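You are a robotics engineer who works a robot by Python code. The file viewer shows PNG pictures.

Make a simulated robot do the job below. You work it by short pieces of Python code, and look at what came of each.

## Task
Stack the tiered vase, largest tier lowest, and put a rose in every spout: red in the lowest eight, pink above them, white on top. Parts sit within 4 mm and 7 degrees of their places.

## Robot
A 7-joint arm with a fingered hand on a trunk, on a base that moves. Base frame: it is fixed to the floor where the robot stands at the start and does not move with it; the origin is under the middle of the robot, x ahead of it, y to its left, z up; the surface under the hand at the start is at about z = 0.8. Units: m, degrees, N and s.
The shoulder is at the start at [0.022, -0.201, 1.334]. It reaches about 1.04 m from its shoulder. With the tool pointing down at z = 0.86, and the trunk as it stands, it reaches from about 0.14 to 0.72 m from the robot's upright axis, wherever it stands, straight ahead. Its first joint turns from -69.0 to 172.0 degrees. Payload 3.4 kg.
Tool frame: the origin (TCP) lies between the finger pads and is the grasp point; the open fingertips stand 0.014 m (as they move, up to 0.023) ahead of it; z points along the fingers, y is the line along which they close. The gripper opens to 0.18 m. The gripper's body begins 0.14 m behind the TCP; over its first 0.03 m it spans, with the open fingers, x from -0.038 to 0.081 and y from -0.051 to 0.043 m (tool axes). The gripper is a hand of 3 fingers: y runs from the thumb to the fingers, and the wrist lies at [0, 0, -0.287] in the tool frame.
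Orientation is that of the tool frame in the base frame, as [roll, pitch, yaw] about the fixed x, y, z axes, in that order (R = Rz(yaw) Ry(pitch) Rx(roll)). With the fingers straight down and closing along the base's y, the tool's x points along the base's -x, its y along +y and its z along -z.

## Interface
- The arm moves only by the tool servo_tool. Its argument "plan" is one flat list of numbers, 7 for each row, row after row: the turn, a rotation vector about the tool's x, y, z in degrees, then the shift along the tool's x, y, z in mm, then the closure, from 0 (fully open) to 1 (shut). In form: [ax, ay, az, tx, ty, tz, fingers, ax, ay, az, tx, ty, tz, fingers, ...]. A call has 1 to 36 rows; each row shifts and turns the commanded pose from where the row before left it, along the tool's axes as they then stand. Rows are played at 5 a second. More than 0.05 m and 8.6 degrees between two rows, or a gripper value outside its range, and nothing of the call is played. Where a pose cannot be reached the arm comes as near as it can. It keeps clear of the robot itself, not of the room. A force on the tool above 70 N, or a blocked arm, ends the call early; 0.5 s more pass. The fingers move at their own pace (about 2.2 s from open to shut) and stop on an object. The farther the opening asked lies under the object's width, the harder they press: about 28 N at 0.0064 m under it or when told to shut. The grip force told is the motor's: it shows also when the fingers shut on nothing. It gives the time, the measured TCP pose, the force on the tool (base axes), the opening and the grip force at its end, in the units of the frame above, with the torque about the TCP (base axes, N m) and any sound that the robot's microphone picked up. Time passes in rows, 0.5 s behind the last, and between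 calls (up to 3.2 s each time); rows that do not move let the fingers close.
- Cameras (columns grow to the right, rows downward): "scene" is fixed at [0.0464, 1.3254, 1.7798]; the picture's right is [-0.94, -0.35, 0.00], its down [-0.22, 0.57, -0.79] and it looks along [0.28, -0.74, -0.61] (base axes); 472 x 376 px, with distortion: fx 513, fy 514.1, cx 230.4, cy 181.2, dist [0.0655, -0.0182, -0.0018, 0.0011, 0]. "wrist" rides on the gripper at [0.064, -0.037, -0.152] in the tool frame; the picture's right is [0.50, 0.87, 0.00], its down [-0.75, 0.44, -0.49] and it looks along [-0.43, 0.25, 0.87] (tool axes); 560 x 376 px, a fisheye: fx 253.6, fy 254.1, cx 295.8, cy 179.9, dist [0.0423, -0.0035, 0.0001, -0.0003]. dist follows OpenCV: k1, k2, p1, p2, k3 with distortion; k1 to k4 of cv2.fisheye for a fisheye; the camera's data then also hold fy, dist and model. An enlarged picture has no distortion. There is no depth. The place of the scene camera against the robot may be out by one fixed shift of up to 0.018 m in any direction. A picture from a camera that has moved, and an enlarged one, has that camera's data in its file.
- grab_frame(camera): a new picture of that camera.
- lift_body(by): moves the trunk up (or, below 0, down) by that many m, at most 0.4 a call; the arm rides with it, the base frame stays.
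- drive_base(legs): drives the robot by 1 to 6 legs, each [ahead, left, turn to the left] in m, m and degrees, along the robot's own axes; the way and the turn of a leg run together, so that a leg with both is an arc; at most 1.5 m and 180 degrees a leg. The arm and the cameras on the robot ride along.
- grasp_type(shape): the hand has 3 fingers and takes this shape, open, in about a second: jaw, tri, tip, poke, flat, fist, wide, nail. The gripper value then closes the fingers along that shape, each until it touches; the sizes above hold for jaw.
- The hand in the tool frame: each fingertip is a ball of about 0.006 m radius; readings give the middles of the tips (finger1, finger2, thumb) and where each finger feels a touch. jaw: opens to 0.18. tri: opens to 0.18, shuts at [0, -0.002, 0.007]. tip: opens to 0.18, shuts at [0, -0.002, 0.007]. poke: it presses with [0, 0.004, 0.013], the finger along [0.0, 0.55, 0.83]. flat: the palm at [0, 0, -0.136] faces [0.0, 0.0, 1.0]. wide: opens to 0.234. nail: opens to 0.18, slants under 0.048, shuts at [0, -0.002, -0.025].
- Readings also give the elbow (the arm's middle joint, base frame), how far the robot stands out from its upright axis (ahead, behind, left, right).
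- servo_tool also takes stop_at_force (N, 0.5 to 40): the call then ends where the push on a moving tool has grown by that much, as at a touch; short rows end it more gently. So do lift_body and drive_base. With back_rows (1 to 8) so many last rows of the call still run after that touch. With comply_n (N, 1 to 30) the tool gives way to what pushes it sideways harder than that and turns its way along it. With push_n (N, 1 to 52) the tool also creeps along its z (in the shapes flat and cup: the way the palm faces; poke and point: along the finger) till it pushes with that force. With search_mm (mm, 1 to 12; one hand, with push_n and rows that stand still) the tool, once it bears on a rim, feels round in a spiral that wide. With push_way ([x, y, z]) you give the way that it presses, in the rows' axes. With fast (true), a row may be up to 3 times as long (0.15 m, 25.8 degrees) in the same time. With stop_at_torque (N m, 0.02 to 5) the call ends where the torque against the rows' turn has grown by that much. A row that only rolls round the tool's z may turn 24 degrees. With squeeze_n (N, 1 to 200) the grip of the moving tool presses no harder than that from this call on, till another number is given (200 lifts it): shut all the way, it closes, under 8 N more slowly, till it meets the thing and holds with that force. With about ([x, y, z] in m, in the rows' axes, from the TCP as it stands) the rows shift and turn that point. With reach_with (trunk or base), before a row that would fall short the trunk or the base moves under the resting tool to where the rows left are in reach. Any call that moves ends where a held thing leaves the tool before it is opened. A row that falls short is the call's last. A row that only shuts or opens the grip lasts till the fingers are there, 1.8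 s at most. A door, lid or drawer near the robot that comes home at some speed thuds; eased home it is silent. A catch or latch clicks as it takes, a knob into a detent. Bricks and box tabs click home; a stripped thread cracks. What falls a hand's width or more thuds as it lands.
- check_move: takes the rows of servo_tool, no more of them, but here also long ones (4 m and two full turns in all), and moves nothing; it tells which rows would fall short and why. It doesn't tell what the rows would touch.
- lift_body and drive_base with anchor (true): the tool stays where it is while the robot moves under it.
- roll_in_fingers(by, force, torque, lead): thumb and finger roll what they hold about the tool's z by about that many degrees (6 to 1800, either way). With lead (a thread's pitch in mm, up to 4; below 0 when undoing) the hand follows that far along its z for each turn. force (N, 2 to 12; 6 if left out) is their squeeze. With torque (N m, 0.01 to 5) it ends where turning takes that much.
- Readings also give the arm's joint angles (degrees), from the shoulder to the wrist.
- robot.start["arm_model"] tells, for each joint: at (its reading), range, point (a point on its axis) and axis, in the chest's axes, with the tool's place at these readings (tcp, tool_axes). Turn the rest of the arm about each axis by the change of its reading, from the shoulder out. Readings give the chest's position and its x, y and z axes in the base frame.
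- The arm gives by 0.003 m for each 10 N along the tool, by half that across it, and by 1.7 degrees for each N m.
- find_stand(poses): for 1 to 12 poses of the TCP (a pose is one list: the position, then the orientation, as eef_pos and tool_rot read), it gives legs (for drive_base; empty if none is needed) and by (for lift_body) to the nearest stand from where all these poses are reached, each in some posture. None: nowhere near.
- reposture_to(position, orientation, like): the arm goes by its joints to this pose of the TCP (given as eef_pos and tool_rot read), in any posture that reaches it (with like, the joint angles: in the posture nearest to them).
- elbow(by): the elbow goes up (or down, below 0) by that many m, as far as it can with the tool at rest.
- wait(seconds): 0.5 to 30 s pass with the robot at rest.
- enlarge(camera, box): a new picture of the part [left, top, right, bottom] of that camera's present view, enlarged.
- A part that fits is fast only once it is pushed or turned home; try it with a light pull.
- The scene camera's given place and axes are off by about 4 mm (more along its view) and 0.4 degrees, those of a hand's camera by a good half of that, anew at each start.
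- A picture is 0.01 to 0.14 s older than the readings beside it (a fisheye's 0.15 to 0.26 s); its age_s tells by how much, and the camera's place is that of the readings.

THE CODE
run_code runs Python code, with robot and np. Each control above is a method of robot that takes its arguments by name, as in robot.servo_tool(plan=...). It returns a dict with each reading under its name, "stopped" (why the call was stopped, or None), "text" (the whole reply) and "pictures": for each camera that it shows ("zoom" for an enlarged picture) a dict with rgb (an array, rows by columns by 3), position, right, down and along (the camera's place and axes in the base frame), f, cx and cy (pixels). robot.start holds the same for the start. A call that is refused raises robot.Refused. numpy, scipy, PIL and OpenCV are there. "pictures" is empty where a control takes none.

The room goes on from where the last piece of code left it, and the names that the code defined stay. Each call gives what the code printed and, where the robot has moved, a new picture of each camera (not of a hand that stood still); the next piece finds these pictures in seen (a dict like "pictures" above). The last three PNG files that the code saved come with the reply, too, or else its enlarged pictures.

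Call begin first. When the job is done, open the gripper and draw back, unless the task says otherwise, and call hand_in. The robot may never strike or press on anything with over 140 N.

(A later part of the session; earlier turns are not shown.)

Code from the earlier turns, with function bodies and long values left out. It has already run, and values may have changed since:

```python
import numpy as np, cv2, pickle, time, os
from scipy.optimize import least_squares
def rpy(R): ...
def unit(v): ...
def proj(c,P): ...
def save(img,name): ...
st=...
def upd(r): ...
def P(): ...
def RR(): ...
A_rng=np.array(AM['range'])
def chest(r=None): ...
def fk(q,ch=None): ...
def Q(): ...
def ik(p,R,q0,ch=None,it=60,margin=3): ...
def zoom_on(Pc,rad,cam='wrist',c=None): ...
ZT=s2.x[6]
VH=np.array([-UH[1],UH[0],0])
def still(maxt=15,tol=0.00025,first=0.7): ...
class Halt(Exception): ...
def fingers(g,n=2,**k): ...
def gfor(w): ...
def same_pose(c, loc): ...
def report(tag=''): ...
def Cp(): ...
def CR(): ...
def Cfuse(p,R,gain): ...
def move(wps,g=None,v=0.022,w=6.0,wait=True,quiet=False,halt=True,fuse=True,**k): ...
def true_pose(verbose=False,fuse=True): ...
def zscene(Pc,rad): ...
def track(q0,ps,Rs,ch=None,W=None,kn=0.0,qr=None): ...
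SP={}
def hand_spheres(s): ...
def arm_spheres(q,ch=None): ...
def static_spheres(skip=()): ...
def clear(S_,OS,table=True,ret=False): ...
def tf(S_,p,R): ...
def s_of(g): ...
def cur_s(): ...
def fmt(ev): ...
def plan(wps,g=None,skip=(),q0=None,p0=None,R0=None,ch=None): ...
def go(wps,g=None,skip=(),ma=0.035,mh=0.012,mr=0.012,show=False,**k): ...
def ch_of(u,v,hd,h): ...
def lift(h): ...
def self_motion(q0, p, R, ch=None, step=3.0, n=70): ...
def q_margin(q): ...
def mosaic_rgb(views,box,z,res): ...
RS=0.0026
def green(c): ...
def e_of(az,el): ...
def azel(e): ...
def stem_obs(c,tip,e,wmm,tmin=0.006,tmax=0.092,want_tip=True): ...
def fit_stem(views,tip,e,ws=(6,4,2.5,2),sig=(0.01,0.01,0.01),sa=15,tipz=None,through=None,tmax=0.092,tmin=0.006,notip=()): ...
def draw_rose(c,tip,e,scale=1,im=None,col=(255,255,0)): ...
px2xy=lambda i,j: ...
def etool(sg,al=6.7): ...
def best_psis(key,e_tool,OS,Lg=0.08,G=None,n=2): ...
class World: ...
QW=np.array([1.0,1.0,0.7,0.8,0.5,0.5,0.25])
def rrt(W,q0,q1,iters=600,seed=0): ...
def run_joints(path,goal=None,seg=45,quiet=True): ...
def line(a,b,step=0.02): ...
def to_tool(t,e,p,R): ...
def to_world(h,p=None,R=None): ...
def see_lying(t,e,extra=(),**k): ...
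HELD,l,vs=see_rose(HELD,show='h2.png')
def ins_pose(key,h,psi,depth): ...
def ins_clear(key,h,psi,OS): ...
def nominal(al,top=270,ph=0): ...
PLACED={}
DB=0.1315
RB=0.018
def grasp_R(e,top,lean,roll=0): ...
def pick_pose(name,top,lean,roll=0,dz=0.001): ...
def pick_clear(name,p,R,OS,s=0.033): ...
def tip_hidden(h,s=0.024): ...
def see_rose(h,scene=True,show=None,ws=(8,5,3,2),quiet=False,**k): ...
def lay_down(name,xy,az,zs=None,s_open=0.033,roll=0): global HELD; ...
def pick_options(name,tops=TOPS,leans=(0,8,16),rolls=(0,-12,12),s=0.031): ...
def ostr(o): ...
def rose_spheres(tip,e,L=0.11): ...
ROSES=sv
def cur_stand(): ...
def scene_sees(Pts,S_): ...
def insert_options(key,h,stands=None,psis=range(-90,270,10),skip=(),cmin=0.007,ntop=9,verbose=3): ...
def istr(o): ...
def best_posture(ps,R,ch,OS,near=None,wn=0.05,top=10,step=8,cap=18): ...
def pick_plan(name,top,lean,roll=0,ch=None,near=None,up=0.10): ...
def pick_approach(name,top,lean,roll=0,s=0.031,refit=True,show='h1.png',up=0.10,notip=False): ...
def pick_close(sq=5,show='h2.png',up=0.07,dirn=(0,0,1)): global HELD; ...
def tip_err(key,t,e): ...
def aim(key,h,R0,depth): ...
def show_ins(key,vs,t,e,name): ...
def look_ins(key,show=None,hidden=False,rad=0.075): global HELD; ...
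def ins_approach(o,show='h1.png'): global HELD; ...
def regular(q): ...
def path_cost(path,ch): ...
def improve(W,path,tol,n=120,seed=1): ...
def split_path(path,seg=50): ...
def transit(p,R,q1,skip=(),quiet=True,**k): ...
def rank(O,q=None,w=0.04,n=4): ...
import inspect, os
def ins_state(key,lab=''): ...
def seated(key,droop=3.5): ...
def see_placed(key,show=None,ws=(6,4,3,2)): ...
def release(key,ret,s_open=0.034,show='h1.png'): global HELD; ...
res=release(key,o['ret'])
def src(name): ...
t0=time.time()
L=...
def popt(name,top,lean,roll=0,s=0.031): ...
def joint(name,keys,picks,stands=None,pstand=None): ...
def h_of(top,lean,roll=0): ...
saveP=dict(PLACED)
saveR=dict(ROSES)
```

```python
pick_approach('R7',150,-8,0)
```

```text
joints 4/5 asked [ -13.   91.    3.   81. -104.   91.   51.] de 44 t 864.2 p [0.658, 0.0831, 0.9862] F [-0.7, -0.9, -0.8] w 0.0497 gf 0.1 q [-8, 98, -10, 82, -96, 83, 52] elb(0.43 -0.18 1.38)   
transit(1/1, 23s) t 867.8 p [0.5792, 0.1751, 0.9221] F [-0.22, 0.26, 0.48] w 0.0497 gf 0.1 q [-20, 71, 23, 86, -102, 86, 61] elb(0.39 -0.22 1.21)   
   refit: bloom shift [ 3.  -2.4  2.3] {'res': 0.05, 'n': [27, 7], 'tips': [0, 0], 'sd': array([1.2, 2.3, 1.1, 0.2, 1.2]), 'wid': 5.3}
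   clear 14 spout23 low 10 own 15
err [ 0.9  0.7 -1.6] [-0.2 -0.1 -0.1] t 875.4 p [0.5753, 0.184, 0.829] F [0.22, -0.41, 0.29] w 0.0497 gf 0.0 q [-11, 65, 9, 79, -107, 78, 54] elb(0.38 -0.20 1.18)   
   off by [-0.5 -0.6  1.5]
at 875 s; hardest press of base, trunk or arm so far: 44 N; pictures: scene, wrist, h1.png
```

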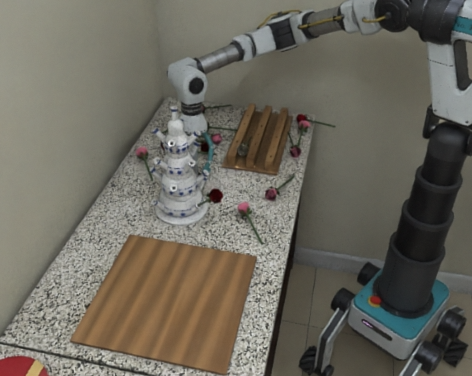

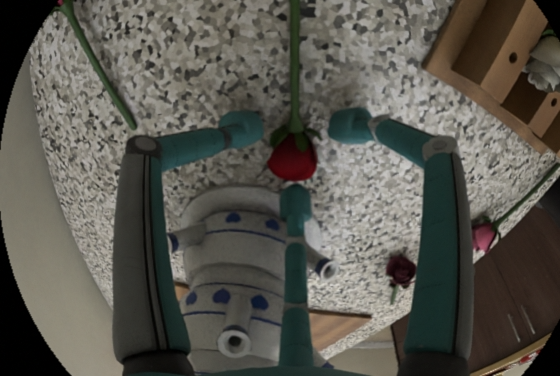

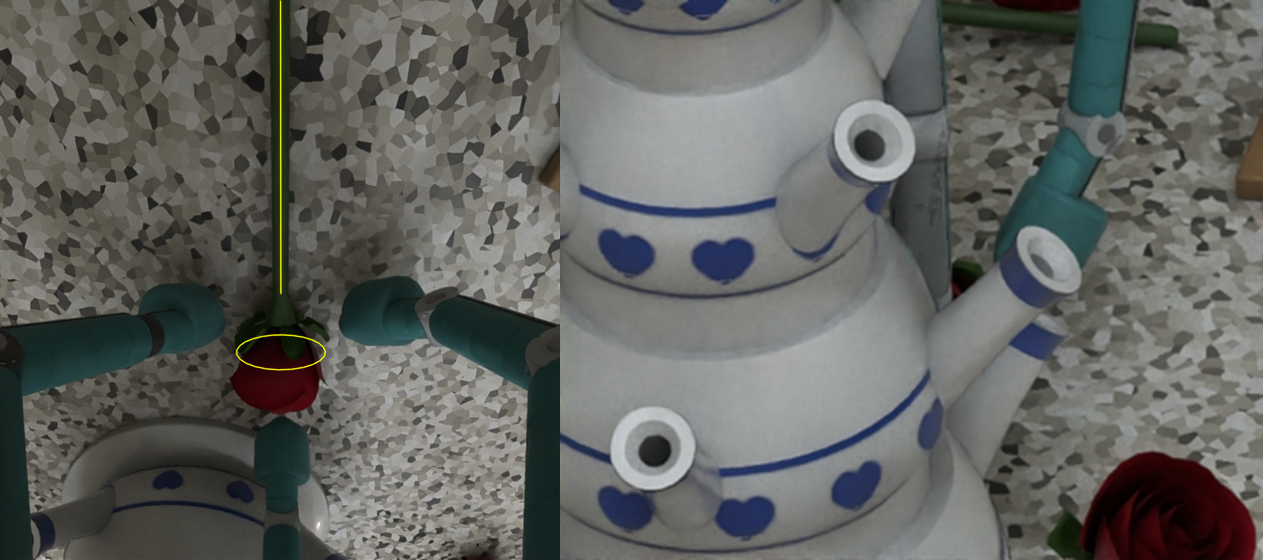

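```python
def fit_stem(views,tip,e,ws=(6,4,2.5,2),sig=(0.01,0.01,0.01),sa=15,tipz=None,through=None,tmax=0.092,tmin=0.006,notip=(),bz=None,along=None):
    tip0=np.array(tip,float); e0=unit(e); b1=unit(np.cross(e0,[0.1,0.2,1.0] if abs(e0[2])<0.9 else [1,0,0])); b2=np.cross(e0,b1); x=np.zeros(5)
    un=lambda x:(tip0+x[:3]*1e-3,unit(e0+np.radians(x[3])*b1+np.radians(x[4])*b2))
    for w in ws:
        obs=[stem_obs(c,*un(x),w,tmin,tmax,i not in notip) for i,c in enumerate(views)]
        def f(x,info=False):
            t,e=un(x); out=[]
            for c,(o,tp) in zip(views,obs):
                if o:
                    uv=proj(c,t+np.array([a[0] for a in o])[:,None]*e); out.append(((uv-np.array([a[1] for a in o]))@o[0][2])/np.array([a[3] for a in o])/0.4)
                if tp is not None: out.append([((proj(c,t+e*RS)[0]-tp[0])@tp[1])/tp[2]/0.25])
            if info: return np.concatenate(out) if out else np.array([9.])
            out+=[x[:3]/(np.array(sig)*1000),x[3:]/sa]
            if tipz is not None: out.append([((t+e*RS)[2]-tipz[0])/tipz[1]])
            if bz is not None: out.append([((t+e*DB)[2]-bz[0])/bz[1]])
            if along is not None and not any(tp is not None for o,tp in obs): out.append([((t-tip0)@e0)/along])
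            if through is not None: d=through[0]-t; out.append((d-(d@e)*e)/through[1])
            return np.concatenate(out)
        s=least_squares(f,x,loss='soft_l1'); x=s.x
    t,e=un(x); r=f(x,True); cov=np.linalg.inv(s.jac.T@s.jac+1e-9*np.eye(5))
    return t,e,dict(res=round(float(np.median(np.abs(r))*0.4),2),n=[len(o) for o,tp in obs],tips=[int(tp is not None) for o,tp in obs],sd=np.sqrt(np.diag(cov)).round(1),wid=round(float(np.median([a[4] for o,_ in obs for a in o] or [0])),1))
print(RB,RS,ZT)
r=ROSES['R7']; print(r, r['tip']+r['e']*DB)
t_old=r['tip']+r['e']*0.0031; t_old[2]=ZT+0.0022; e_old=e_of(azel(r['e'])[0],6.8)
l=true_pose()[2]; c=same_pose(zoom_on(r['tip']+r['e']*0.10,0.085),l)
t,e,info=fit_stem([c],t_old,e_old,ws=(5,3,2),sig=(0.003,0.003,0.0005),sa=2,bz=(ZT+RB,0.0003),along=0.0003,tmax=0.1)
print(t,e,t+e*DB,info)
save(np.hstack([draw_rose(c,t,e),draw_rose(c,r['tip'],r['e'])]),'h1.png')
print('bloom in tool',((to_tool(t,e,l['tcp'],l['R'])[0]+to_tool(t,e,l['tcp'],l['R'])[1]*DB)*1000).round(1))
```

```text
0.018 0.0026 0.8020847980442635
{'tip': array([0.636 , 0.0697, 0.8044]), 'e': array([-0.457 ,  0.88  ,  0.1291])} [0.5759 0.1854 0.8214]
[0.6346 0.0725 0.8043] [-0.4581  0.8808  0.1201] [0.5744 0.1883 0.8201] {'res': 0.03, 'n': [26], 'tips': [0], 'sd': array([0.2, 0.3, 0.5, 0.2, 0.3]), 'wid': 5.4}
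bloom in tool [-3.1  0.9  9.3]
at 875 s; hardest press of base, trunk or arm so far: 44 N; pictures: h1.png
```

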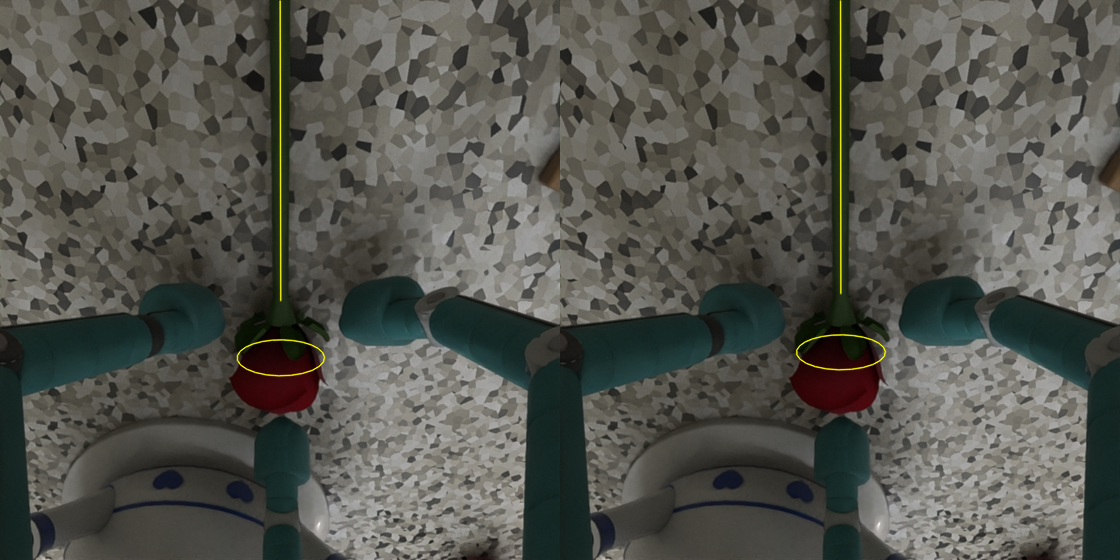

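```python
ROSES['R7']=dict(tip=t,e=e)
def pick_fine(name,top,lean,roll,s=0.031,tol=0.002):
    p,R=pick_pose(name,top,lean,roll)
    for i in range(3):
        tp,tR,l=true_pose()
        if np.linalg.norm(tp-p)<tol: break
        Cfuse(tp,tR,0.5); move((p,R),v=0.002,stop_at_force=1.5,quiet=True)
    else: tp,tR,l=true_pose()
    print('   off by',((tp-p)*1000).round(1),'loc',l['nloc']); st.pick=(name,tp,tR); return l
def pick_approach(name,top,lean,roll=0,s=0.031,refit=True,show='h1.png',up=0.10,notip=False,flat_=True,near=None):
    r=ROSES[name]; b=pick_plan(name,top,lean,roll,up=up,near=near); assert b and b[1]>4,b
    p,R=pick_pose(name,top,lean,roll); g=gfor(2*(s-0.006))
    if abs(st.g-g)>0.005: fingers(g)
    transit(p-R[:,2]*up,R,b[2])
    l=true_pose()[2]
    if refit:
        c=same_pose(zoom_on(r['tip']+r['e']*0.07,0.10),l); cs=zscene(r['tip']+r['e']*0.07,0.085)
        t,e,info=fit_stem([c,cs],r['tip'],r['e'],ws=(5,3,2),sig=(0.002,0.002,0.001),sa=1.5,notip=(0,1) if notip else (),bz=(ZT+RB,0.0004),tipz=(ZT+RS,0.0005) if flat_ else None,along=0.0003); d=(t+e*DB-r['tip']-r['e']*DB)*1000
        print('   refit: bloom shift',d.round(1),info)
        save(np.hstack([draw_rose(c,t,e),cv2.resize(draw_rose(cs,t,e),(703,560))]),'h0.png')
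        if np.linalg.norm(d)>5 or info['res']>0.3: raise Halt('refit')
        r['tip'],r['e']=t,e; p,R=pick_pose(name,top,lean,roll)
    c,low,own=pick_clear(name,p,R,static_spheres((name,)),s); print('   clear %.0f %s low %.0f own %.0f'%(c[0]*1000,c[1],low*1000,own*1000))
    move((p-R[:,2]*0.035,R),v=0.012,quiet=True); true_pose()
    move((p,R),v=0.004,stop_at_force=1.5); l=pick_fine(name,top,lean,roll,s)
    c=same_pose(zoom_on(r['tip']+r['e']*0.10,0.085),l); cs=zscene(p,0.07)
    save(np.hstack([draw_rose(c,r['tip'],r['e']),cv2.resize(cs['rgb'],(703,560))]),show)
p,R=pick_pose('R7',150,-8,0); print(pick_clear('R7',p,R,static_spheres(('R7',)),0.031))
pick_fine('R7',150,-8,0)
pick_close(dirn=-CR()[:,2],up=0.08)
```

```text
((np.float64(0.011764554503999287), 'vase', 14), np.float64(0.008851568555428013), np.float64(0.014731527459133534))
   off by [-0.4 -0.3 -0.2] loc 130
closed t 881.4 p [0.5745, 0.1866, 0.825] F [-0.3, 0.38, -0.15] w 0.0342 gf 4.2 q [-10, 64, 8, 78, -107, 78, 54] elb(0.39 -0.20 1.17)   touch 3
lifted t 887.8 p [0.5796, 0.1778, 0.9042] F [-0.06, 0.33, -0.18] w 0.0331 gf 4.7 q [-18, 70, 19, 84, -102, 83, 57] elb(0.39 -0.22 1.21)   touch 3
   rose in hand: tip [114.2 -64.9   2.8] e [-0.868  0.496  0.023] bloom [0.1 0.4 5.8] {'res': 0.05, 'n': [30, 0], 'tips': [0, 0], 'sd': array([4.6, 8.9, 9.6, 0.8, 4.2]), 'wid': 5.1} loc 265
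at 888 s; hardest press of base, trunk or arm so far: 44 N; pictures: scene, wrist, h2.png
```

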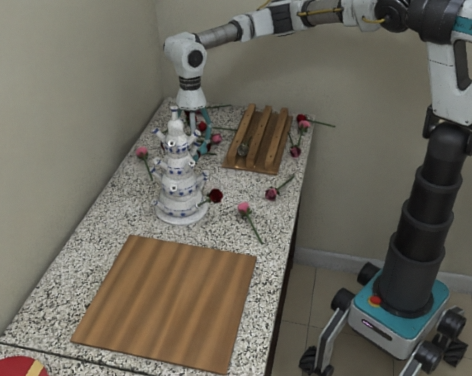

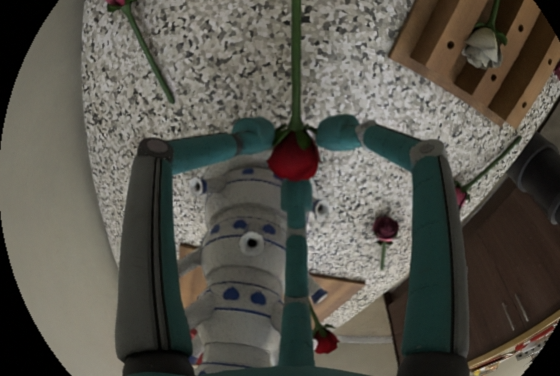

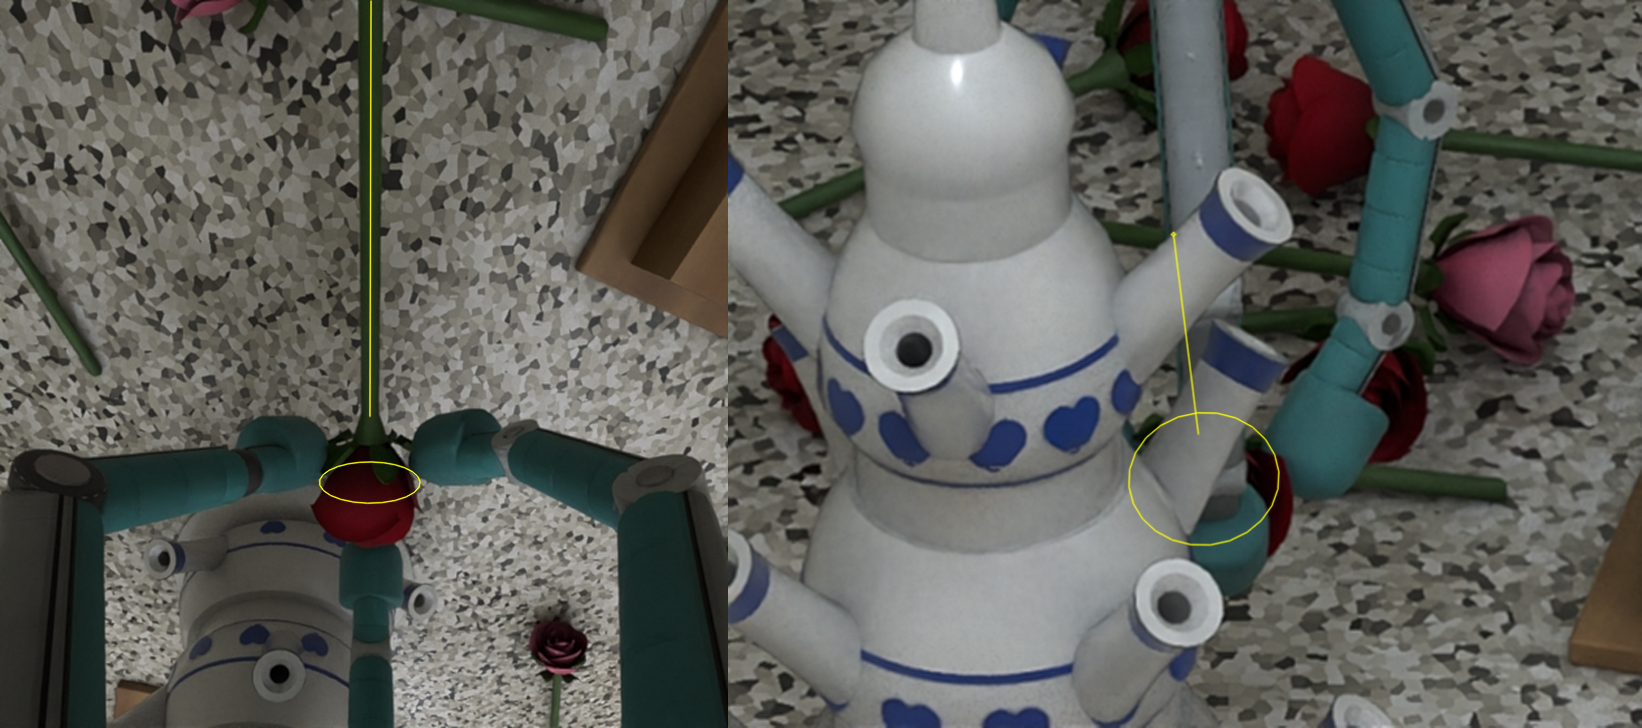

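```python
for key in [(1,0),(1,2)]:
    O=insert_options(key,HELD,verbose=0,ntop=16); rank(O,n=6)
    if key==(1,0): O10=O
    else: O12=O
```

```text
28 (1, 0) stand None psi 20 score 33: hand 17 rose@11, posture 17 arm 65, scene 3, q [45, -4, 22, 39, -100, -69, -3]
    23 (1, 0) stand None psi 10 score 31: hand 24 spout21, posture 9 arm 43, scene -13, q [70, 14, -129, 29, 41, -95, 30]
    33 (1, 2) stand None psi 170 score 38: hand 23 spout22, posture 15 arm 57, scene 14, q [0, -8, 7, 99, -94, -98, 61]
    19 (1, 2) stand None psi 160 score 24: hand 12 rose@11, posture 11 arm 76, scene 15, q [7, -8, 10, 96, -91, -104, 57]
at 888 s; hardest press of base, trunk or arm so far: 44 N; pictures: none, as the robot has not moved
```

```python
o=O10[0]; key=o['key']; st.ins=o
transit(o['pe'],o['R'],o['q']); HELD,l,vs=see_rose(HELD,sig=(0.006,)*3,sa=4,show='h1.png')
```

```text
joints 2/5 asked [-21.  59.  52. 120. -58.  67.  34.] de 69 t 891.7 p [0.328, 0.3061, 1.3249] F [0.3, 0.4, -0.2] w 0.0332 gf 4.5 q [-42, 64, 63, 122, -49, 57, 26] elb(0.35 -0.28 1.22)   touch 3
   refused 0 4 [-15.  30.  47. 119. -68.  44.  22.] it found no way there; nothing moved
   refused 0 4 [-12.  37.  41. 112. -63.  36.  24.] it found no way there; nothing moved
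Traceback (most recent call last):
  File "code118", line 2, in <module>
    transit(o['pe'],o['R'],o['q']); HELD,l,vs=see_rose(HELD,sig=(0.006,)*3,sa=4,show='h1.png')
    ~~~~~~~^^^^^^^^^^^^^^^^^^^^^^^
Halt: transit
at 892 s; hardest press of base, trunk or arm so far: 44 N; pictures: scene, wrist
```

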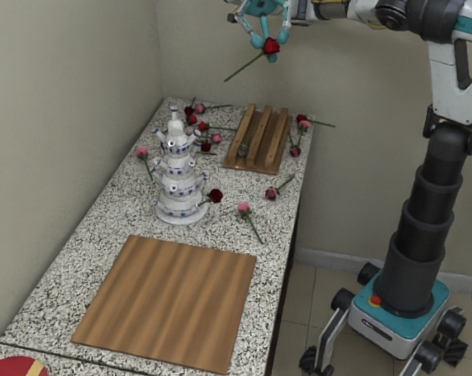

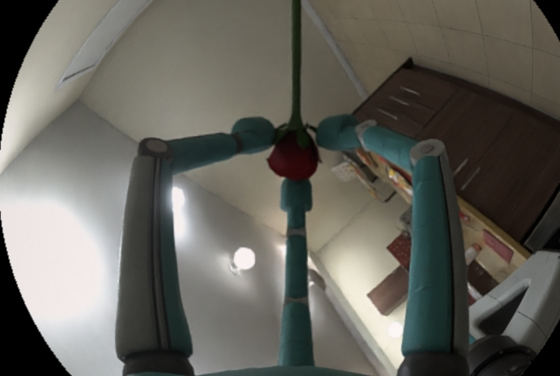

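```python
print(Q(),P(),chest()[0])
ch=chest()
for q in [Q(),[-15,30,47,119,-68,44,22],[-12,37,41,112,-63,36,24]]+list(st.path)+[o['q']]:
    q=np.array(q,float); p,R,pts,axs=fk(q,ch); print(q.round(0),'tcp',p.round(3),'in chest',((p-ch[0])@ch[1]).round(3),'wrist',((pts[5]-ch[0])@ch[1]).round(3),'z',R[:,2].round(2),World().slack(q,True))
print(A_rng)
```

```text
[-42.1  63.7  62.7 121.5 -48.9  57.2  25.8] [0.328  0.3061 1.3249] [-0.1022  0.042   1.336 ]
[-42.  64.  63. 122. -49.  57.  26.] tcp [0.322 0.303 1.327] in chest [ 0.406 -0.288 -0.005] wrist [ 0.228 -0.5    0.074] z [-0.44  0.86 -0.27] (np.float64(-0.006774620180686426), 'arm sidewall')
[-15.  30.  47. 119. -68.  44.  22.] tcp [0.461 0.309 1.316] in chest [ 0.466 -0.414 -0.014] wrist [ 0.206 -0.514 -0.083] z [0.03 0.97 0.24] (np.float64(0.06227505707841212), 'hand vase')
[-12.  37.  41. 112. -63.  36.  24.] tcp [0.511 0.337 1.333] in chest [ 0.511 -0.449  0.003] wrist [ 0.25  -0.537 -0.076] z [0.08 0.96 0.27] (np.float64(0.07903630574137538), 'hand vase')
[-12.  37.  41. 112. -63.  36.  24.] tcp [0.514 0.338 1.33 ] in chest [ 0.514 -0.451 -0.   ] wrist [ 0.251 -0.537 -0.077] z [0.08 0.96 0.26] (np.float64(0.07671296216416076), 'hand vase')
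[ 18.  11.  19. 102. -78.  14.  21.] tcp [0.518 0.5   1.356] in chest [ 0.664 -0.392  0.027] wrist [ 0.423 -0.383 -0.129] z [0.36 0.76 0.54] (np.float64(0.0190507647023875), 'arm spout42')
[ 31.   3.  21.  71. -89. -27.   9.] tcp [0.717 0.506 1.15 ] in chest [ 0.749 -0.573 -0.178] wrist [ 0.558 -0.36  -0.207] z [0.94 0.32 0.09] (np.float64(-0.002535068014560944), 'arm rose@11')
[  45.   -4.   22.   39. -100.  -69.   -3.] tcp [0.656 0.485 1.011] in chest [ 0.707 -0.525 -0.317] wrist [ 0.66  -0.247 -0.262] z [ 0.95 -0.23 -0.2 ] (np.float64(0.010086223149765039), 'hand spout10')
[  45.   -4.   22.   39. -100.  -69.   -3.] tcp [0.656 0.485 1.011] in chest [ 0.707 -0.525 -0.317] wrist [ 0.66  -0.247 -0.262] z [ 0.95 -0.23 -0.2 ] (np.float64(0.010086223149765039), 'hand spout10')
[[ -66.  170.]
 [ -23.  147.]
 [-147.  147.]
 [   2.  144.]
 [-164.  164.]
 [-115.  115.]
 [-172.  172.]]
at 892 s; hardest press of base, trunk or arm so far: 44 N; pictures: none, as the robot has not moved
```

```python
q0=Q(); OS=static_spheres()
for q1 in ([-15,30,47,119,-68,44,22],[-12,37,41,112,-63,36,24]):
    for t in np.linspace(0,1,6):
        q=q0+(np.array(q1)-q0)*t; p,R,pts,axs=fk(q); print(round(t,1),p.round(3),pts[3].round(3),clear(arm_spheres(q),OS))
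print(src('elbow_to')[1]); print(src('arm_spheres')[1]); print(src('plan')[1]); print(src('track')[1])
```

```text
0.0 [0.322 0.303 1.327] [ 0.381 -0.241  1.217] (np.float64(0.033225379819313575), 'sidewall', 4)
0.2 [0.36  0.3   1.329] [ 0.357 -0.244  1.176] (np.float64(0.032704874353559135), 'sidewall', 4)
0.4 [0.393 0.297 1.328] [ 0.333 -0.238  1.133] (np.float64(0.04215293600280691), 'sidewall', 4)
0.6 [0.422 0.297 1.325] [ 0.308 -0.222  1.091] (np.float64(0.06142271483084462), 'sidewall', 4)
0.8 [0.444 0.3   1.321] [ 0.282 -0.196  1.053] (np.float64(0.08998008951820312), 'sidewall', 4)
1.0 [0.461 0.309 1.316] [ 0.256 -0.162  1.019] (np.float64(0.1263052390666102), 'P8', 4)
0.0 [0.322 0.303 1.327] [ 0.381 -0.241  1.217] (np.float64(0.033225379819313575), 'sidewall', 4)
0.2 [0.369 0.308 1.335] [ 0.364 -0.24   1.181] (np.float64(0.036477155584227386), 'sidewall', 4)
0.4 [0.412 0.312 1.34 ] [ 0.347 -0.23   1.143] (np.float64(0.04799164694138093), 'sidewall', 4)
0.6 [0.451 0.316 1.341] [ 0.331 -0.213  1.106] (np.float64(0.06771751904842817), 'sidewall', 4)
0.8 [0.485 0.324 1.338] [ 0.314 -0.187  1.072] (np.float64(0.09530851449050874), 'sidewall', 4)
1.0 [0.511 0.337 1.333] [ 0.298 -0.154  1.042] (np.float64(0.13013076696505355), 'sidewall', 4)
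Traceback (most recent call last):
  File "code120", line 5, in <module>
    print(src('elbow_to')[1]); print(src('arm_spheres')[1]); print(src('plan')[1]); print(src('track')[1])
          ~~~~~~~~~~~~~~~^^^
TypeError: 'NoneType' object is not subscriptable
at 892 s; hardest press of base, trunk or arm so far: 44 N; pictures: none, as the robot has not moved
```

```python
for d in ([0.05,0.12,0],[0.1,0.15,0],[0,0.15,0]):
    ev=plan([(Cp()+d,CR())],None,()); print(d,fmt(ev),clear(arm_spheres(ev['qs'][-1]),OS),ev['qs'][-1].round(0))
go((Cp()+[0.05,0.12,0],CR()),ma=0.028,v=0.02,show=True)
print(clear(arm_spheres(Q()),OS))
```

```text
[0.05, 0.12, 0] arm 37 sidewall@0, hand 169 vase@9, rose 165 vase@3, ikerr 0.3, q [-39, 85, 44, 106, -34, 43, 10] marg [24, 62, 86, 24, 115, 59, 147] (np.float64(0.10301662372938124), 'sidewall', 4) [-39.  85.  44. 106. -34.  43.  10.]
[0.1, 0.15, 0] arm 37 sidewall@0, hand 164 vase@10, rose 158 vase@4, ikerr 0.3, q [-40, 92, 40, 97, -21, 44, -2] marg [24, 55, 86, 24, 116, 58, 147] (np.float64(0.13135237602133504), 'sidewall', 4) [-40.  92.  40.  97. -21.  44.  -2.]
[0, 0.15, 0] arm 37 sidewall@0, hand 186 vase@8, rose 169 vase@0, ikerr 0.3, q [-41, 90, 43, 112, -34, 33, 13] marg [24, 57, 86, 24, 115, 59, 147] (np.float64(0.1213153185107803), 'sidewall', 4) [-41.  90.  43. 112. -34.  33.  13.]
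   plan: arm 37 sidewall@0, hand 169 vase@9, rose 165 vase@3, ikerr 0.3, q [-39, 85, 44, 106, -34, 43, 10] marg [24, 62, 86, 24, 115, 59, 147]
err [-0.4  1.7  1.8] [-0.1  0.4  0.1] t 895.4 p [0.379, 0.4248, 1.3234] F [-0.21, -0.41, -0.22] w 0.0334 gf 5.3 q [-37, 84, 43, 108, -36, 43, 12] elb(0.42 -0.21 1.31)   touch 3
(np.float64(0.10088737745078998), 'sidewall', 4)
at 895 s; hardest press of base, trunk or arm so far: 44 N; pictures: scene, wrist
```

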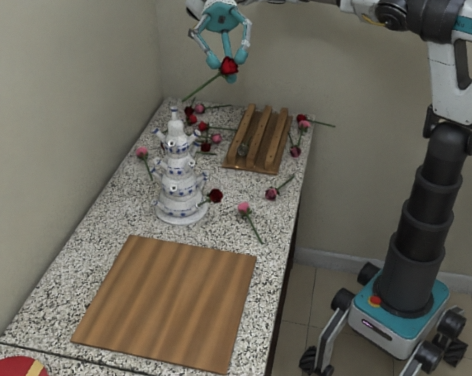

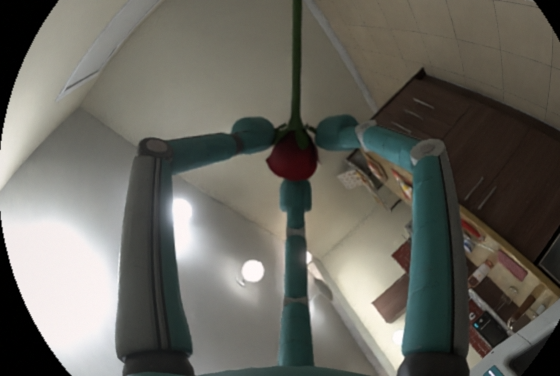

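```python
class World:
    def __init__(s,ch=None,skip=(),sopen=None,held='cur',ma=0.045,mh=0.03,mw=0.085):
        s.ch=ch if ch is not None else chest(); s.OS=static_spheres(skip); s.H=hand_spheres(cur_s() if sopen is None else sopen); s.ma=ma; s.mh=mh; s.mw=mw
        held=HELD if isinstance(held,str) else held
        if held is not None: s.H=np.vstack([s.H,rose_spheres(*held)[[0,3,6,9,12,-2,-1]]])
    def slack(s,q,info=False):
        p,R,pts,axs=fk(q,s.ch); A=arm_spheres(q,s.ch); H=tf(s.H,p,R); c1=clear(A,s.OS); c2=clear(H,s.OS)
        B=np.vstack([A[4:],H]); L=(B[:,:3]-s.ch[0])@s.ch[1]
        body=(np.linalg.norm(np.stack([np.maximum(0,np.abs(L[:,0])-0.03),np.maximum(0,np.abs(L[:,1])-np.where(L[:,2]>-0.3,0.08,0.0)),np.maximum(0,L[:,2]-0.3)]),axis=0)-0.085-B[:,3]).min()
        up=(np.linalg.norm(H[:,None,:3]-A[None,:5,:3],axis=2)-H[:,None,3]-A[None,:5,3]).min()
        wall=(A[:7,:3]@VH+0.395-A[:7,3]).min()
        v=[(c1[0]-s.ma,'arm '+c1[1]),(c2[0]-s.mh,'hand '+c2[1]),(body-0.03,'body'),(up-0.02,'upper arm'),((q_margin(q).min()-1.0)*0.01,'limit'),((1.72-max(H[:,2].max(),A[:,2].max()))+0.1,'high'),((wall-s.mw)*0.4,'wall')]
        return min(v) if info else min(v)[0]
    def edge(s,a,b,tol=0.0):
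        d=np.abs(b-a)@np.array([0.9,0.9,0.6,0.7,0.35,0.35,0.12])*np.pi/180; n=max(2,int(d/0.02)+1)
        ts=np.arange(1,n+1)/n; ts=np.r_[ts[::-4],np.delete(ts,np.arange(n)[::-4])]
        return all(s.slack(a+(b-a)*t)>=tol for t in ts)
transit(o['pe'],o['R'],o['q'],quiet=False); HELD,l,vs=see_rose(HELD,sig=(0.006,)*3,sa=4,show='h1.png')
```

```text
refused 0 4 [ -4.  55.  27. 102. -56.  32.   7.] it found no way there; nothing moved
   refused 0 4 [-15.  62.  23. 108. -49.  15.  20.] it found no way there; nothing moved
   refused 0 4 [-11.  58.  27. 105. -58.  17.   8.] it found no way there; nothing moved
Traceback (most recent call last):
  File "code122", line 18, in <module>
    transit(o['pe'],o['R'],o['q'],quiet=False); HELD,l,vs=see_rose(HELD,sig=(0.006,)*3,sa=4,show='h1.png')
    ~~~~~~~^^^^^^^^^^^^^^^^^^^^^^^^^^^^^^^^^^^
Halt: transit
at 895 s; hardest press of base, trunk or arm so far: 44 N; pictures: scene, wrist
```

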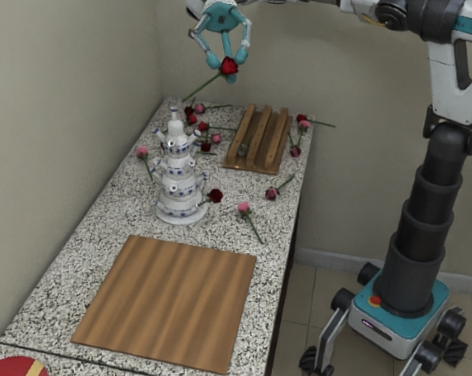

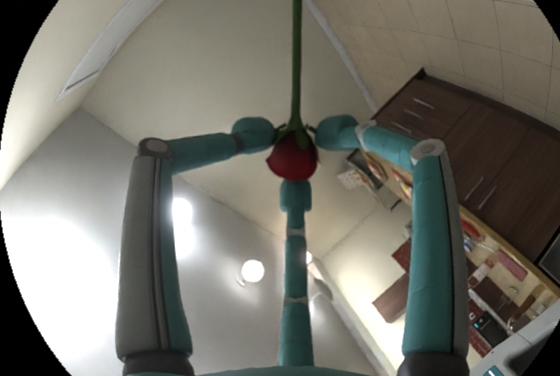

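```python
def try_rep(q,lab=''):
    q=np.array(q,float); pp,Rr=fk(q)[:2]; W=World(); print(lab,q.round(0),'tcp',pp.round(3),'slack',W.slack(q,True),'edge',W.edge(Q(),q,-0.002))
    try:
        r=upd(robot.reposture_to(position=[float(a) for a in pp],orientation=[float(a) for a in rpy(Rr)],like=[float(a) for a in q])); st.C=None; report('   ok'); return True
    except robot.Refused as ex: print('   refused',ex); return False
M=self_motion(Q(),*fk(Q())[:2],chest(),8.0,40)
W=World()
for q in M[::2]: print(q.round(0),fk(q)[2][3].round(2),W.slack(q,True))
```

```text
[-66.  85.  70. 108. -31.  41.   8.] [ 0.44 -0.17  1.32] (np.float64(-0.008137695046159053), 'limit')
[-54.  85.  59. 108. -33.  41.  10.] [ 0.44 -0.17  1.32] (np.float64(0.005002119782911697), 'wall')
[-42.  84.  49. 108. -35.  42.  11.] [ 0.44 -0.17  1.31] (np.float64(0.005829450105115686), 'wall')
[-31.  83.  38. 107. -38.  43.  13.] [ 0.44 -0.16  1.3 ] (np.float64(0.006996983504352106), 'wall')
[-19.  82.  29. 107. -41.  45.  16.] [ 0.44 -0.16  1.29] (np.float64(0.008867579792223646), 'wall')
[ -8.  79.  21. 106. -46.  48.  20.] [ 0.44 -0.15  1.27] (np.float64(0.01227454677356551), 'wall')
[  2.  74.  16. 105. -54.  53.  25.] [ 0.44 -0.13  1.24] (np.float64(0.018624241450233343), 'wall')
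[ 10.  67.  15. 104. -62.  60.  30.] [ 0.44 -0.11  1.2 ] (np.float64(0.02886833888108476), 'wall')
[ 17.  59.  17. 104. -70.  69.  34.] [ 0.43 -0.08  1.16] (np.float64(0.0428608969846301), 'wall')
[ 22.  51.  20. 103. -77.  78.  37.] [ 0.41 -0.03  1.13] (np.float64(0.05999181631617954), 'wall')
[ 27.  43.  24. 103. -84.  87.  39.] [0.39 0.01 1.11] (np.float64(0.07943996721804703), 'wall')
[ 33.  35.  29. 103. -91.  97.  39.] [0.37 0.06 1.09] (np.float64(0.09034689635614218), 'wall')
[ 38.  27.  34. 103. -99. 106.  38.] [0.35 0.11 1.09] (np.float64(0.0758875494449815), 'limit')
at 895 s; hardest press of base, trunk or arm so far: 44 N; pictures: none, as the robot has not moved
```

```python
qa=min(M,key=lambda q:abs(q[1]-59)+abs(q[0]-17))
ok=try_rep(qa,'same pose')
```

```text
same pose [ 17.  59.  17. 104. -70.  69.  34.] tcp [0.374 0.423 1.327] slack (np.float64(0.0428608969846301), 'wall') edge True
   ok t 899.0 p [0.3733, 0.4239, 1.3276] F [-0.1, -0.4, 0.2] w 0.0338 gf 5.1 q [-68, 85, 68, 110, -30, 39, 5] elb(0.41 -0.22 1.35)   touch 3
at 899 s; hardest press of base, trunk or arm so far: 44 N; pictures: scene, wrist
```

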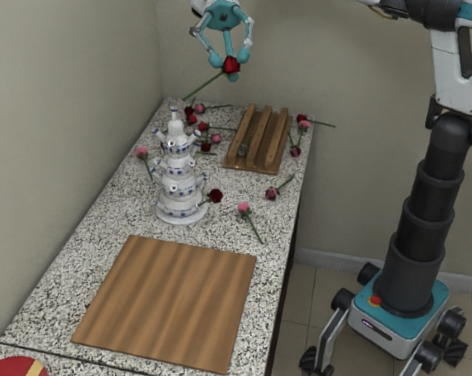

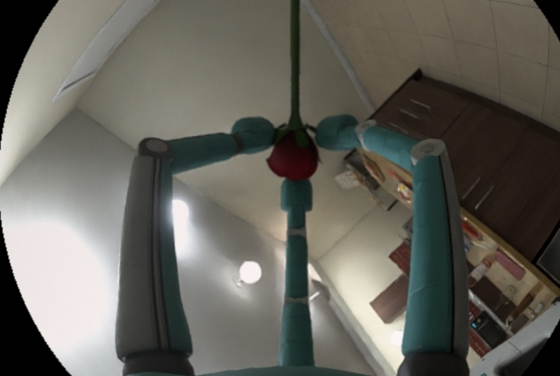

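```python
print(chest()[0], st.r['trunk travel left (down, up)'])
print(Q(), st.r['elbow'])
r=upd(robot.elbow(by=-0.1)); st.C=None; report('elbow'); print(r['text'][:200])
r=upd(robot.elbow(by=-0.1)); st.C=None; report('elbow'); print(chest()[0])
```

```text
[-0.1012  0.042   1.3633] [-0.471, 0.072]
[-67.6  84.6  68.  109.7 -30.4  38.8   4.8] [0.4363, -0.1682, 1.3526]
elbow t 901.5 p [0.3753, 0.4245, 1.3257] F [-0.3, -0.4, -1.3] w 0.0337 gf 5.0 q [-2, 71, 18, 107, -55, 52, 24] elb(0.41 -0.19 1.25)   touch 3
clock: 901.5
eef_pos: [0.3753, 0.4245, 1.3257]
tool_rot: [-132.5, 66.0, -13.5]
contact_force: [-0.3, -0.4, -1.3]
moment: [0.01, -0.03, -0.04]
gripper_width: 0.0337
gripper_force: 5.0
shape: jaw
finger
elbow t 903.0 p [0.3731, 0.4219, 1.3274] F [0.0, 0.6, 0.3] w 0.0337 gf 5.7 q [18, 48, 22, 105, -78, 77, 35] elb(0.39 -0.09 1.14)   touch 3
[-0.1022  0.042   1.3655]
at 903 s; hardest press of base, trunk or arm so far: 44 N; pictures: scene, wrist
```

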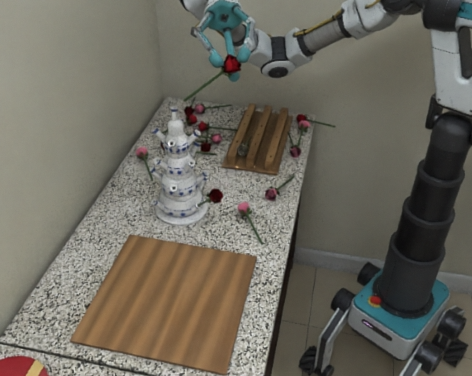

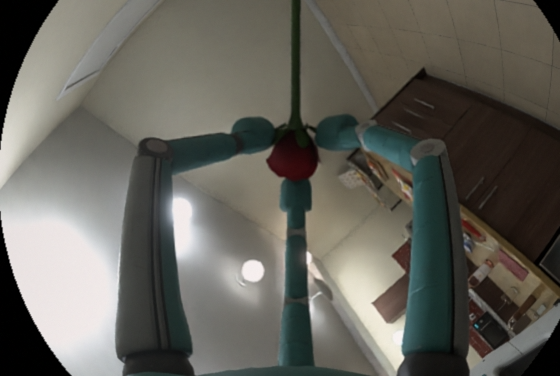

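```python
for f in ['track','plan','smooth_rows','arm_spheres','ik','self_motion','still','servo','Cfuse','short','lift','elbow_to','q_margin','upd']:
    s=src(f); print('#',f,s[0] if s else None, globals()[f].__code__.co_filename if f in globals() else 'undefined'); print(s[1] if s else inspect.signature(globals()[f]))
```

```text
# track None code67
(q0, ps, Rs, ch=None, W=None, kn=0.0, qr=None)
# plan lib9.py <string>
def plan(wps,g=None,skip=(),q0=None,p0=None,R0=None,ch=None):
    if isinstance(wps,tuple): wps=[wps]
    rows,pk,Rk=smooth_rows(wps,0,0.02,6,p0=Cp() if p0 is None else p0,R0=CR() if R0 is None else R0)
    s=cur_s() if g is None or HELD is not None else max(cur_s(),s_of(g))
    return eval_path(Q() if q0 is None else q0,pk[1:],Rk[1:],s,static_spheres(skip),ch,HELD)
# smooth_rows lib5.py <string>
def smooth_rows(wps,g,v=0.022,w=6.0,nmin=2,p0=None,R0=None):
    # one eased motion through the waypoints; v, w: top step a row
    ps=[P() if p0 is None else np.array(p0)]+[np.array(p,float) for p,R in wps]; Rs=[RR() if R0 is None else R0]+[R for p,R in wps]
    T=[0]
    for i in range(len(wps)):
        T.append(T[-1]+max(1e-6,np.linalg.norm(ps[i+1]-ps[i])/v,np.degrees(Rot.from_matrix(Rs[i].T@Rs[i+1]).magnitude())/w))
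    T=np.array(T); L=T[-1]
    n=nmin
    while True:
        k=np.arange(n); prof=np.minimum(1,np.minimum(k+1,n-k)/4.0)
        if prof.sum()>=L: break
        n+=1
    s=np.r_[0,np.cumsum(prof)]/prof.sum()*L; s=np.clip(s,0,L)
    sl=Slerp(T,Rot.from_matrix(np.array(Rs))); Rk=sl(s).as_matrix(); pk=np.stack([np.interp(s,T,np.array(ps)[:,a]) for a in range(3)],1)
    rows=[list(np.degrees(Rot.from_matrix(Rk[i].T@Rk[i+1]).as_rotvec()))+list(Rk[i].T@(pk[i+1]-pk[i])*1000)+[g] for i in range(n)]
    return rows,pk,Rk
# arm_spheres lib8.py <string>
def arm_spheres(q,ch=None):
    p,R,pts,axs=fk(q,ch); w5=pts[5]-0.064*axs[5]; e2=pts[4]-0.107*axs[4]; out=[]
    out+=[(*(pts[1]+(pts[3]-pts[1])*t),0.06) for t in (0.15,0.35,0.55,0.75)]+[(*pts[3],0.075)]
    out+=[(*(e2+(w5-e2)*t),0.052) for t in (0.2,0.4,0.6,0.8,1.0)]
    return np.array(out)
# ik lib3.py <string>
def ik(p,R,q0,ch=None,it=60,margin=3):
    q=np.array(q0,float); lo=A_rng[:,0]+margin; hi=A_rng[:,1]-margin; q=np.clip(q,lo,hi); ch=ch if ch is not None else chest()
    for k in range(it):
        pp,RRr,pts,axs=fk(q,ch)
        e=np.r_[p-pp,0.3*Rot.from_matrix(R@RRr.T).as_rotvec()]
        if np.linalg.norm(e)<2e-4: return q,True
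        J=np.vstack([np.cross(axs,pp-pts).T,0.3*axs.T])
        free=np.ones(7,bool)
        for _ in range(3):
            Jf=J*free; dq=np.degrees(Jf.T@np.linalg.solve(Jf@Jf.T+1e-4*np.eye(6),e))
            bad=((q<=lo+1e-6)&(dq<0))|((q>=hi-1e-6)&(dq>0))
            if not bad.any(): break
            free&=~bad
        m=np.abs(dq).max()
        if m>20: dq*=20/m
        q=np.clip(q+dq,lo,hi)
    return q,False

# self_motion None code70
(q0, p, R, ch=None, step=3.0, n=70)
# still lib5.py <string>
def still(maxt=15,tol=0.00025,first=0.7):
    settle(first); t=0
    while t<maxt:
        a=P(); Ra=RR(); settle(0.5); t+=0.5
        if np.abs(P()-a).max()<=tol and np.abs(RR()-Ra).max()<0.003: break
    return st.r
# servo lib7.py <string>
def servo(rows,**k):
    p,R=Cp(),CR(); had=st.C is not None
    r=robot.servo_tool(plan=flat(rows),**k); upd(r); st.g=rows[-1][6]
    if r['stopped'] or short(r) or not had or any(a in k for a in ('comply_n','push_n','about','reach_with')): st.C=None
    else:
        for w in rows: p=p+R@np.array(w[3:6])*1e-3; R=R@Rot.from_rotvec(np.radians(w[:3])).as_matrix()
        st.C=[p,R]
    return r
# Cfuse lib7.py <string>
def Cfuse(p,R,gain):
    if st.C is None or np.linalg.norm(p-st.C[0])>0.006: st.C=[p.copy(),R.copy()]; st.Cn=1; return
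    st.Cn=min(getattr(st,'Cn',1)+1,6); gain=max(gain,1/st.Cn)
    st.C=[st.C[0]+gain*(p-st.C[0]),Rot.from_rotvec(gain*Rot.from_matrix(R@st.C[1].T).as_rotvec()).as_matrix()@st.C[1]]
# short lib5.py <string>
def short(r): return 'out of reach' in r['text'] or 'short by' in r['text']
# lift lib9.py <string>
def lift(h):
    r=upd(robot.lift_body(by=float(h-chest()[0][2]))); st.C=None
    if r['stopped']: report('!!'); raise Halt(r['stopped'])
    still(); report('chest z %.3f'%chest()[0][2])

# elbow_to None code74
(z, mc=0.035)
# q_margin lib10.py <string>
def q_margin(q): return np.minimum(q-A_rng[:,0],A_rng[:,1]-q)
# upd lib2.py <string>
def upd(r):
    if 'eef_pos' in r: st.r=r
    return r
at 903 s; hardest press of base, trunk or arm so far: 44 N; pictures: none, as the robot has not moved
```

```python
def densify(path,step=3.0):
    out=[path[0]]
    for a,b in zip(path[:-1],path[1:]):
        n=max(1,int(np.ceil((np.abs(b-a)*[1,1,0.8,1,0.7,0.8,0.5]).max()/step))); out+=[a+(b-a)*t for t in np.arange(1,n+1)/n]
    return out
def elb(q,ch=None): return fk(q,ch)[2][3]
def swivel_to(q,qt,W,tol):
    # self motion from q, monotonic in elbow height, to the posture whose elbow is nearest to qt's
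    p,R=fk(q,W.ch)[:2]; M=self_motion(q,p,R,W.ch,3.0,40); i0=int(np.argmin(np.abs(M-q).max(1))); E=np.array([elb(m,W.ch) for m in M]); et=elb(qt,W.ch)
    cost=lambda i: np.linalg.norm(E[i]-et)+0.0001*np.linalg.norm((M[i]-qt)*QW); best=(cost(i0)-0.008,None)
    for d in (1,-1):
        i=i0; sg=None
        while 0<=i+d<len(M):
            dz=E[i+d][2]-E[i][2]; sg=np.sign(dz) if sg is None else sg
            if dz*sg<0.15*np.linalg.norm(E[i+d]-E[i]) or W.slack(M[i+d])<tol: break
            i+=d
            if cost(i)<best[0]: best=(cost(i),i)
    if best[1] is None: return None
    return M[best[1]],E[best[1]][2]-E[i0][2]
def glide_run(W,D,tol,real,goal=None,verbose=False):
    ch=W.ch; F=[fk(q,ch) for q in D]; i=0; q=Q(); worst=1
    while i<len(D)-1:
        hi=min(len(D)-1,i+22); qs=[]; qq=q; d0=np.linalg.norm(elb(q,ch)-F[i][2][3]); j=i
        for k in range(i+1,hi+1):
            t_,bad=track(qq,[F[k][0]],[F[k][1]],ch); q2=t_[-1]; sl=W.slack(q2); de=np.linalg.norm(elb(q2,ch)-F[k][2][3])
            if bad>0.002 or sl<tol-0.008 or np.abs(q2-qq).max()>25 or (de>max(0.06,d0+0.02) and k>i+3): break
            qq=q2; j=k; worst=min(worst,sl)
        if j==i: return False,q,worst
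        if real:
            wps=[(F[k][0],F[k][1]) for k in range(i+1,j+1)]
            if j==len(D)-1 and goal is not None: wps[-1]=goal
            move(wps,v=0.024,w=6.5,wait=False,quiet=True); q=Q(); W.ch=ch=chest()
            dq=np.linalg.norm(elb(q)-elb(qq))
            if verbose or dq>0.04: report('  glide %d/%d model off %.0f mm'%(j,len(D)-1,dq*1000))
        else: q=qq
        i=j
        if np.linalg.norm(elb(q,ch)-F[i][2][3])>(0.03 if i<len(D)-1 else 0.02):
            s_=swivel_to(q,D[i],W,min(tol-0.008,W.slack(q)-0.002))
            if s_ is not None and abs(s_[1])>0.006:
                if real:
                    C=st.C; r=upd(robot.elbow(by=float(s_[1]))); st.C=None; q=Q()
                    if r['stopped']: report('!!'); raise Halt('elbow')
                    if verbose: report('  elbow %.0f'%(s_[1]*1000))
                else: q=s_[0]
    return True,q,worst
def glide_plan(q1,skip=(),accept=None,tries=8,**k):
    W=World(skip=skip,**k); q0=Q(); tol=min(0,W.slack(q0)-0.002,W.slack(q1)-0.002)
    for seed in range(tries):
        try: path=improve(W,rrt(W,q0,q1,seed=seed),tol,seed=seed)
        except Halt as ex:
            if 'ends' in str(ex): raise
            continue
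        if len(path)==2 and seed>0:
            rng=np.random.default_rng(seed)
            for _ in range(60):
                m=np.clip((q0+q1)/2+rng.normal(size=7)*25,A_rng[:,0]+8,A_rng[:,1]-8)
                if regular(m) and W.slack(m)>0.01 and W.edge(q0,m,tol) and W.edge(m,q1,tol): path=[q0,m,q1]; break
        D=densify(path); ok,q,worst=glide_run(W,D,tol,False)
        good=ok and (accept(q) if accept else (np.linalg.norm(elb(q)-elb(q1))<0.04 and np.abs(q-q1).max()<45))
        print('     plan %d: %d legs %d steps ok %s good %s worst %.0f end %s'%(seed,len(path)-1,len(D),ok,good,worst*1000,q.round(0)))
        if good: return W,D,tol
    return None
def glide(p,R,q1,skip=(),verbose=False,accept=None,**k):
    p=np.array(p); q1,ok=ik(p,R,q1,margin=1); assert ok; t0=time.time()
    for attempt in range(3):
        pl=glide_plan(q1,skip,accept,**k)
        if pl is None: raise Halt('no glide plan')
        W,D,tol=pl; ok,q,worst=glide_run(W,D,tol,True,goal=(p,R),verbose=verbose)
        if ok and (accept(Q()) if accept else (np.linalg.norm(elb(Q())-elb(q1))<0.05 and np.abs(Q()-q1).max()<50)): break
        report('  replan')
    else: raise Halt('glide')
    still()
    if st.C is None: st.C=[p.copy(),R.copy()]; st.Cn=1; Cfuse(P()+st.bias,RR(),0.5)
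    else: Cfuse(P()+st.bias,RR(),0.2)
    report('glide(%.0fs)'%(time.time()-t0))
O=insert_options((1,0),HELD,verbose=0,ntop=16); rank(O,n=4)
o=O[0]; t0=time.time(); pl=glide_plan(o['q']); print(time.time()-t0)
```

```text
28 (1, 0) stand None psi 20 score 33: hand 17 rose@11, posture 17 arm 65, scene 3, q [46, -4, 27, 33, -107, -68, 4]
     plan 0: 2 legs 40 steps ok True good True worst 1 end [  46.   -3.   24.   33. -103.  -68.    4.]
2.1686623096466064
at 903 s; hardest press of base, trunk or arm so far: 44 N; pictures: none, as the robot has not moved
```

```python
lift(1.325)
O=insert_options((1,0),HELD,verbose=0,ntop=16); rank(O,n=3)
o=O[0]; key=o['key']; st.ins=o
glide(o['pe'],o['R'],o['q'],verbose=True)
HELD,l,vs=see_rose(HELD,sig=(0.006,)*3,sa=4,show='h1.png')
```

```text
chest z 1.326 t 905.9 p [0.3742, 0.4237, 1.2874] F [-0.36, -0.06, -0.2] w 0.0354 gf 5.0 q [8, 62, 18, 106, -66, 62, 30] elb(0.40 -0.15 1.16)   touch 3
    28 (1, 0) stand None psi 20 score 33: hand 17 rose@11, posture 16 arm 58, scene 3, q [44, 1, 7, 41, -85, -75, -4]
    11 (1, 0) stand None psi 10 score 23: hand 24 spout21, posture -1 arm 121, scene -13, q [75, 7, -126, 9, -140, 87, -168]
     plan 0: 2 legs 41 steps ok True good True worst 5 end [ 44.  -2.  16.  41. -93. -71.  -4.]
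  glide 22/40 model off 9 mm t 910.7 p [0.5083, 0.5829, 1.3864] F [0.2, 0.8, 0.1] w 0.0354 gf 5.4 q [28, 15, 1, 94, -91, -12, -3] elb(0.27 0.09 1.01)   touch 3
  elbow 8 t 911.3 p [0.5088, 0.5824, 1.3862] F [0.5, -0.7, 0.0] w 0.0354 gf 5.3 q [28, 18, -1, 94, -89, -15, -3] elb(0.28 0.08 1.02)   touch 3
  glide 40/40 model off 8 mm t 916.4 p [0.6566, 0.4874, 1.0071] F [-0.6, 0.1, -1.2] w 0.0336 gf 5.4 q [44, -3, 16, 43, -92, -71, -6] elb(0.22 0.23 1.07)   touch 3
glide(23s) t 917.6 p [0.6566, 0.4874, 1.0074] F [0.04, -0.01, -0.33] w 0.0335 gf 4.7 q [44, -3, 16, 43, -92, -71, -6] elb(0.22 0.23 1.07)   touch 3
   rose in hand: tip [104.3 -60.5   6.4] e [-0.865  0.501 -0.035] bloom [-9.4  5.4  1.8] {'res': 0.05, 'n': [30, 32], 'tips': [0, 1], 'sd': array([0.8, 1. , 1.1, 1.1, 0.3]), 'wid': 4.8} loc 0
at 918 s; hardest press of base, trunk or arm so far: 44 N; pictures: scene, wrist, h1.png
```

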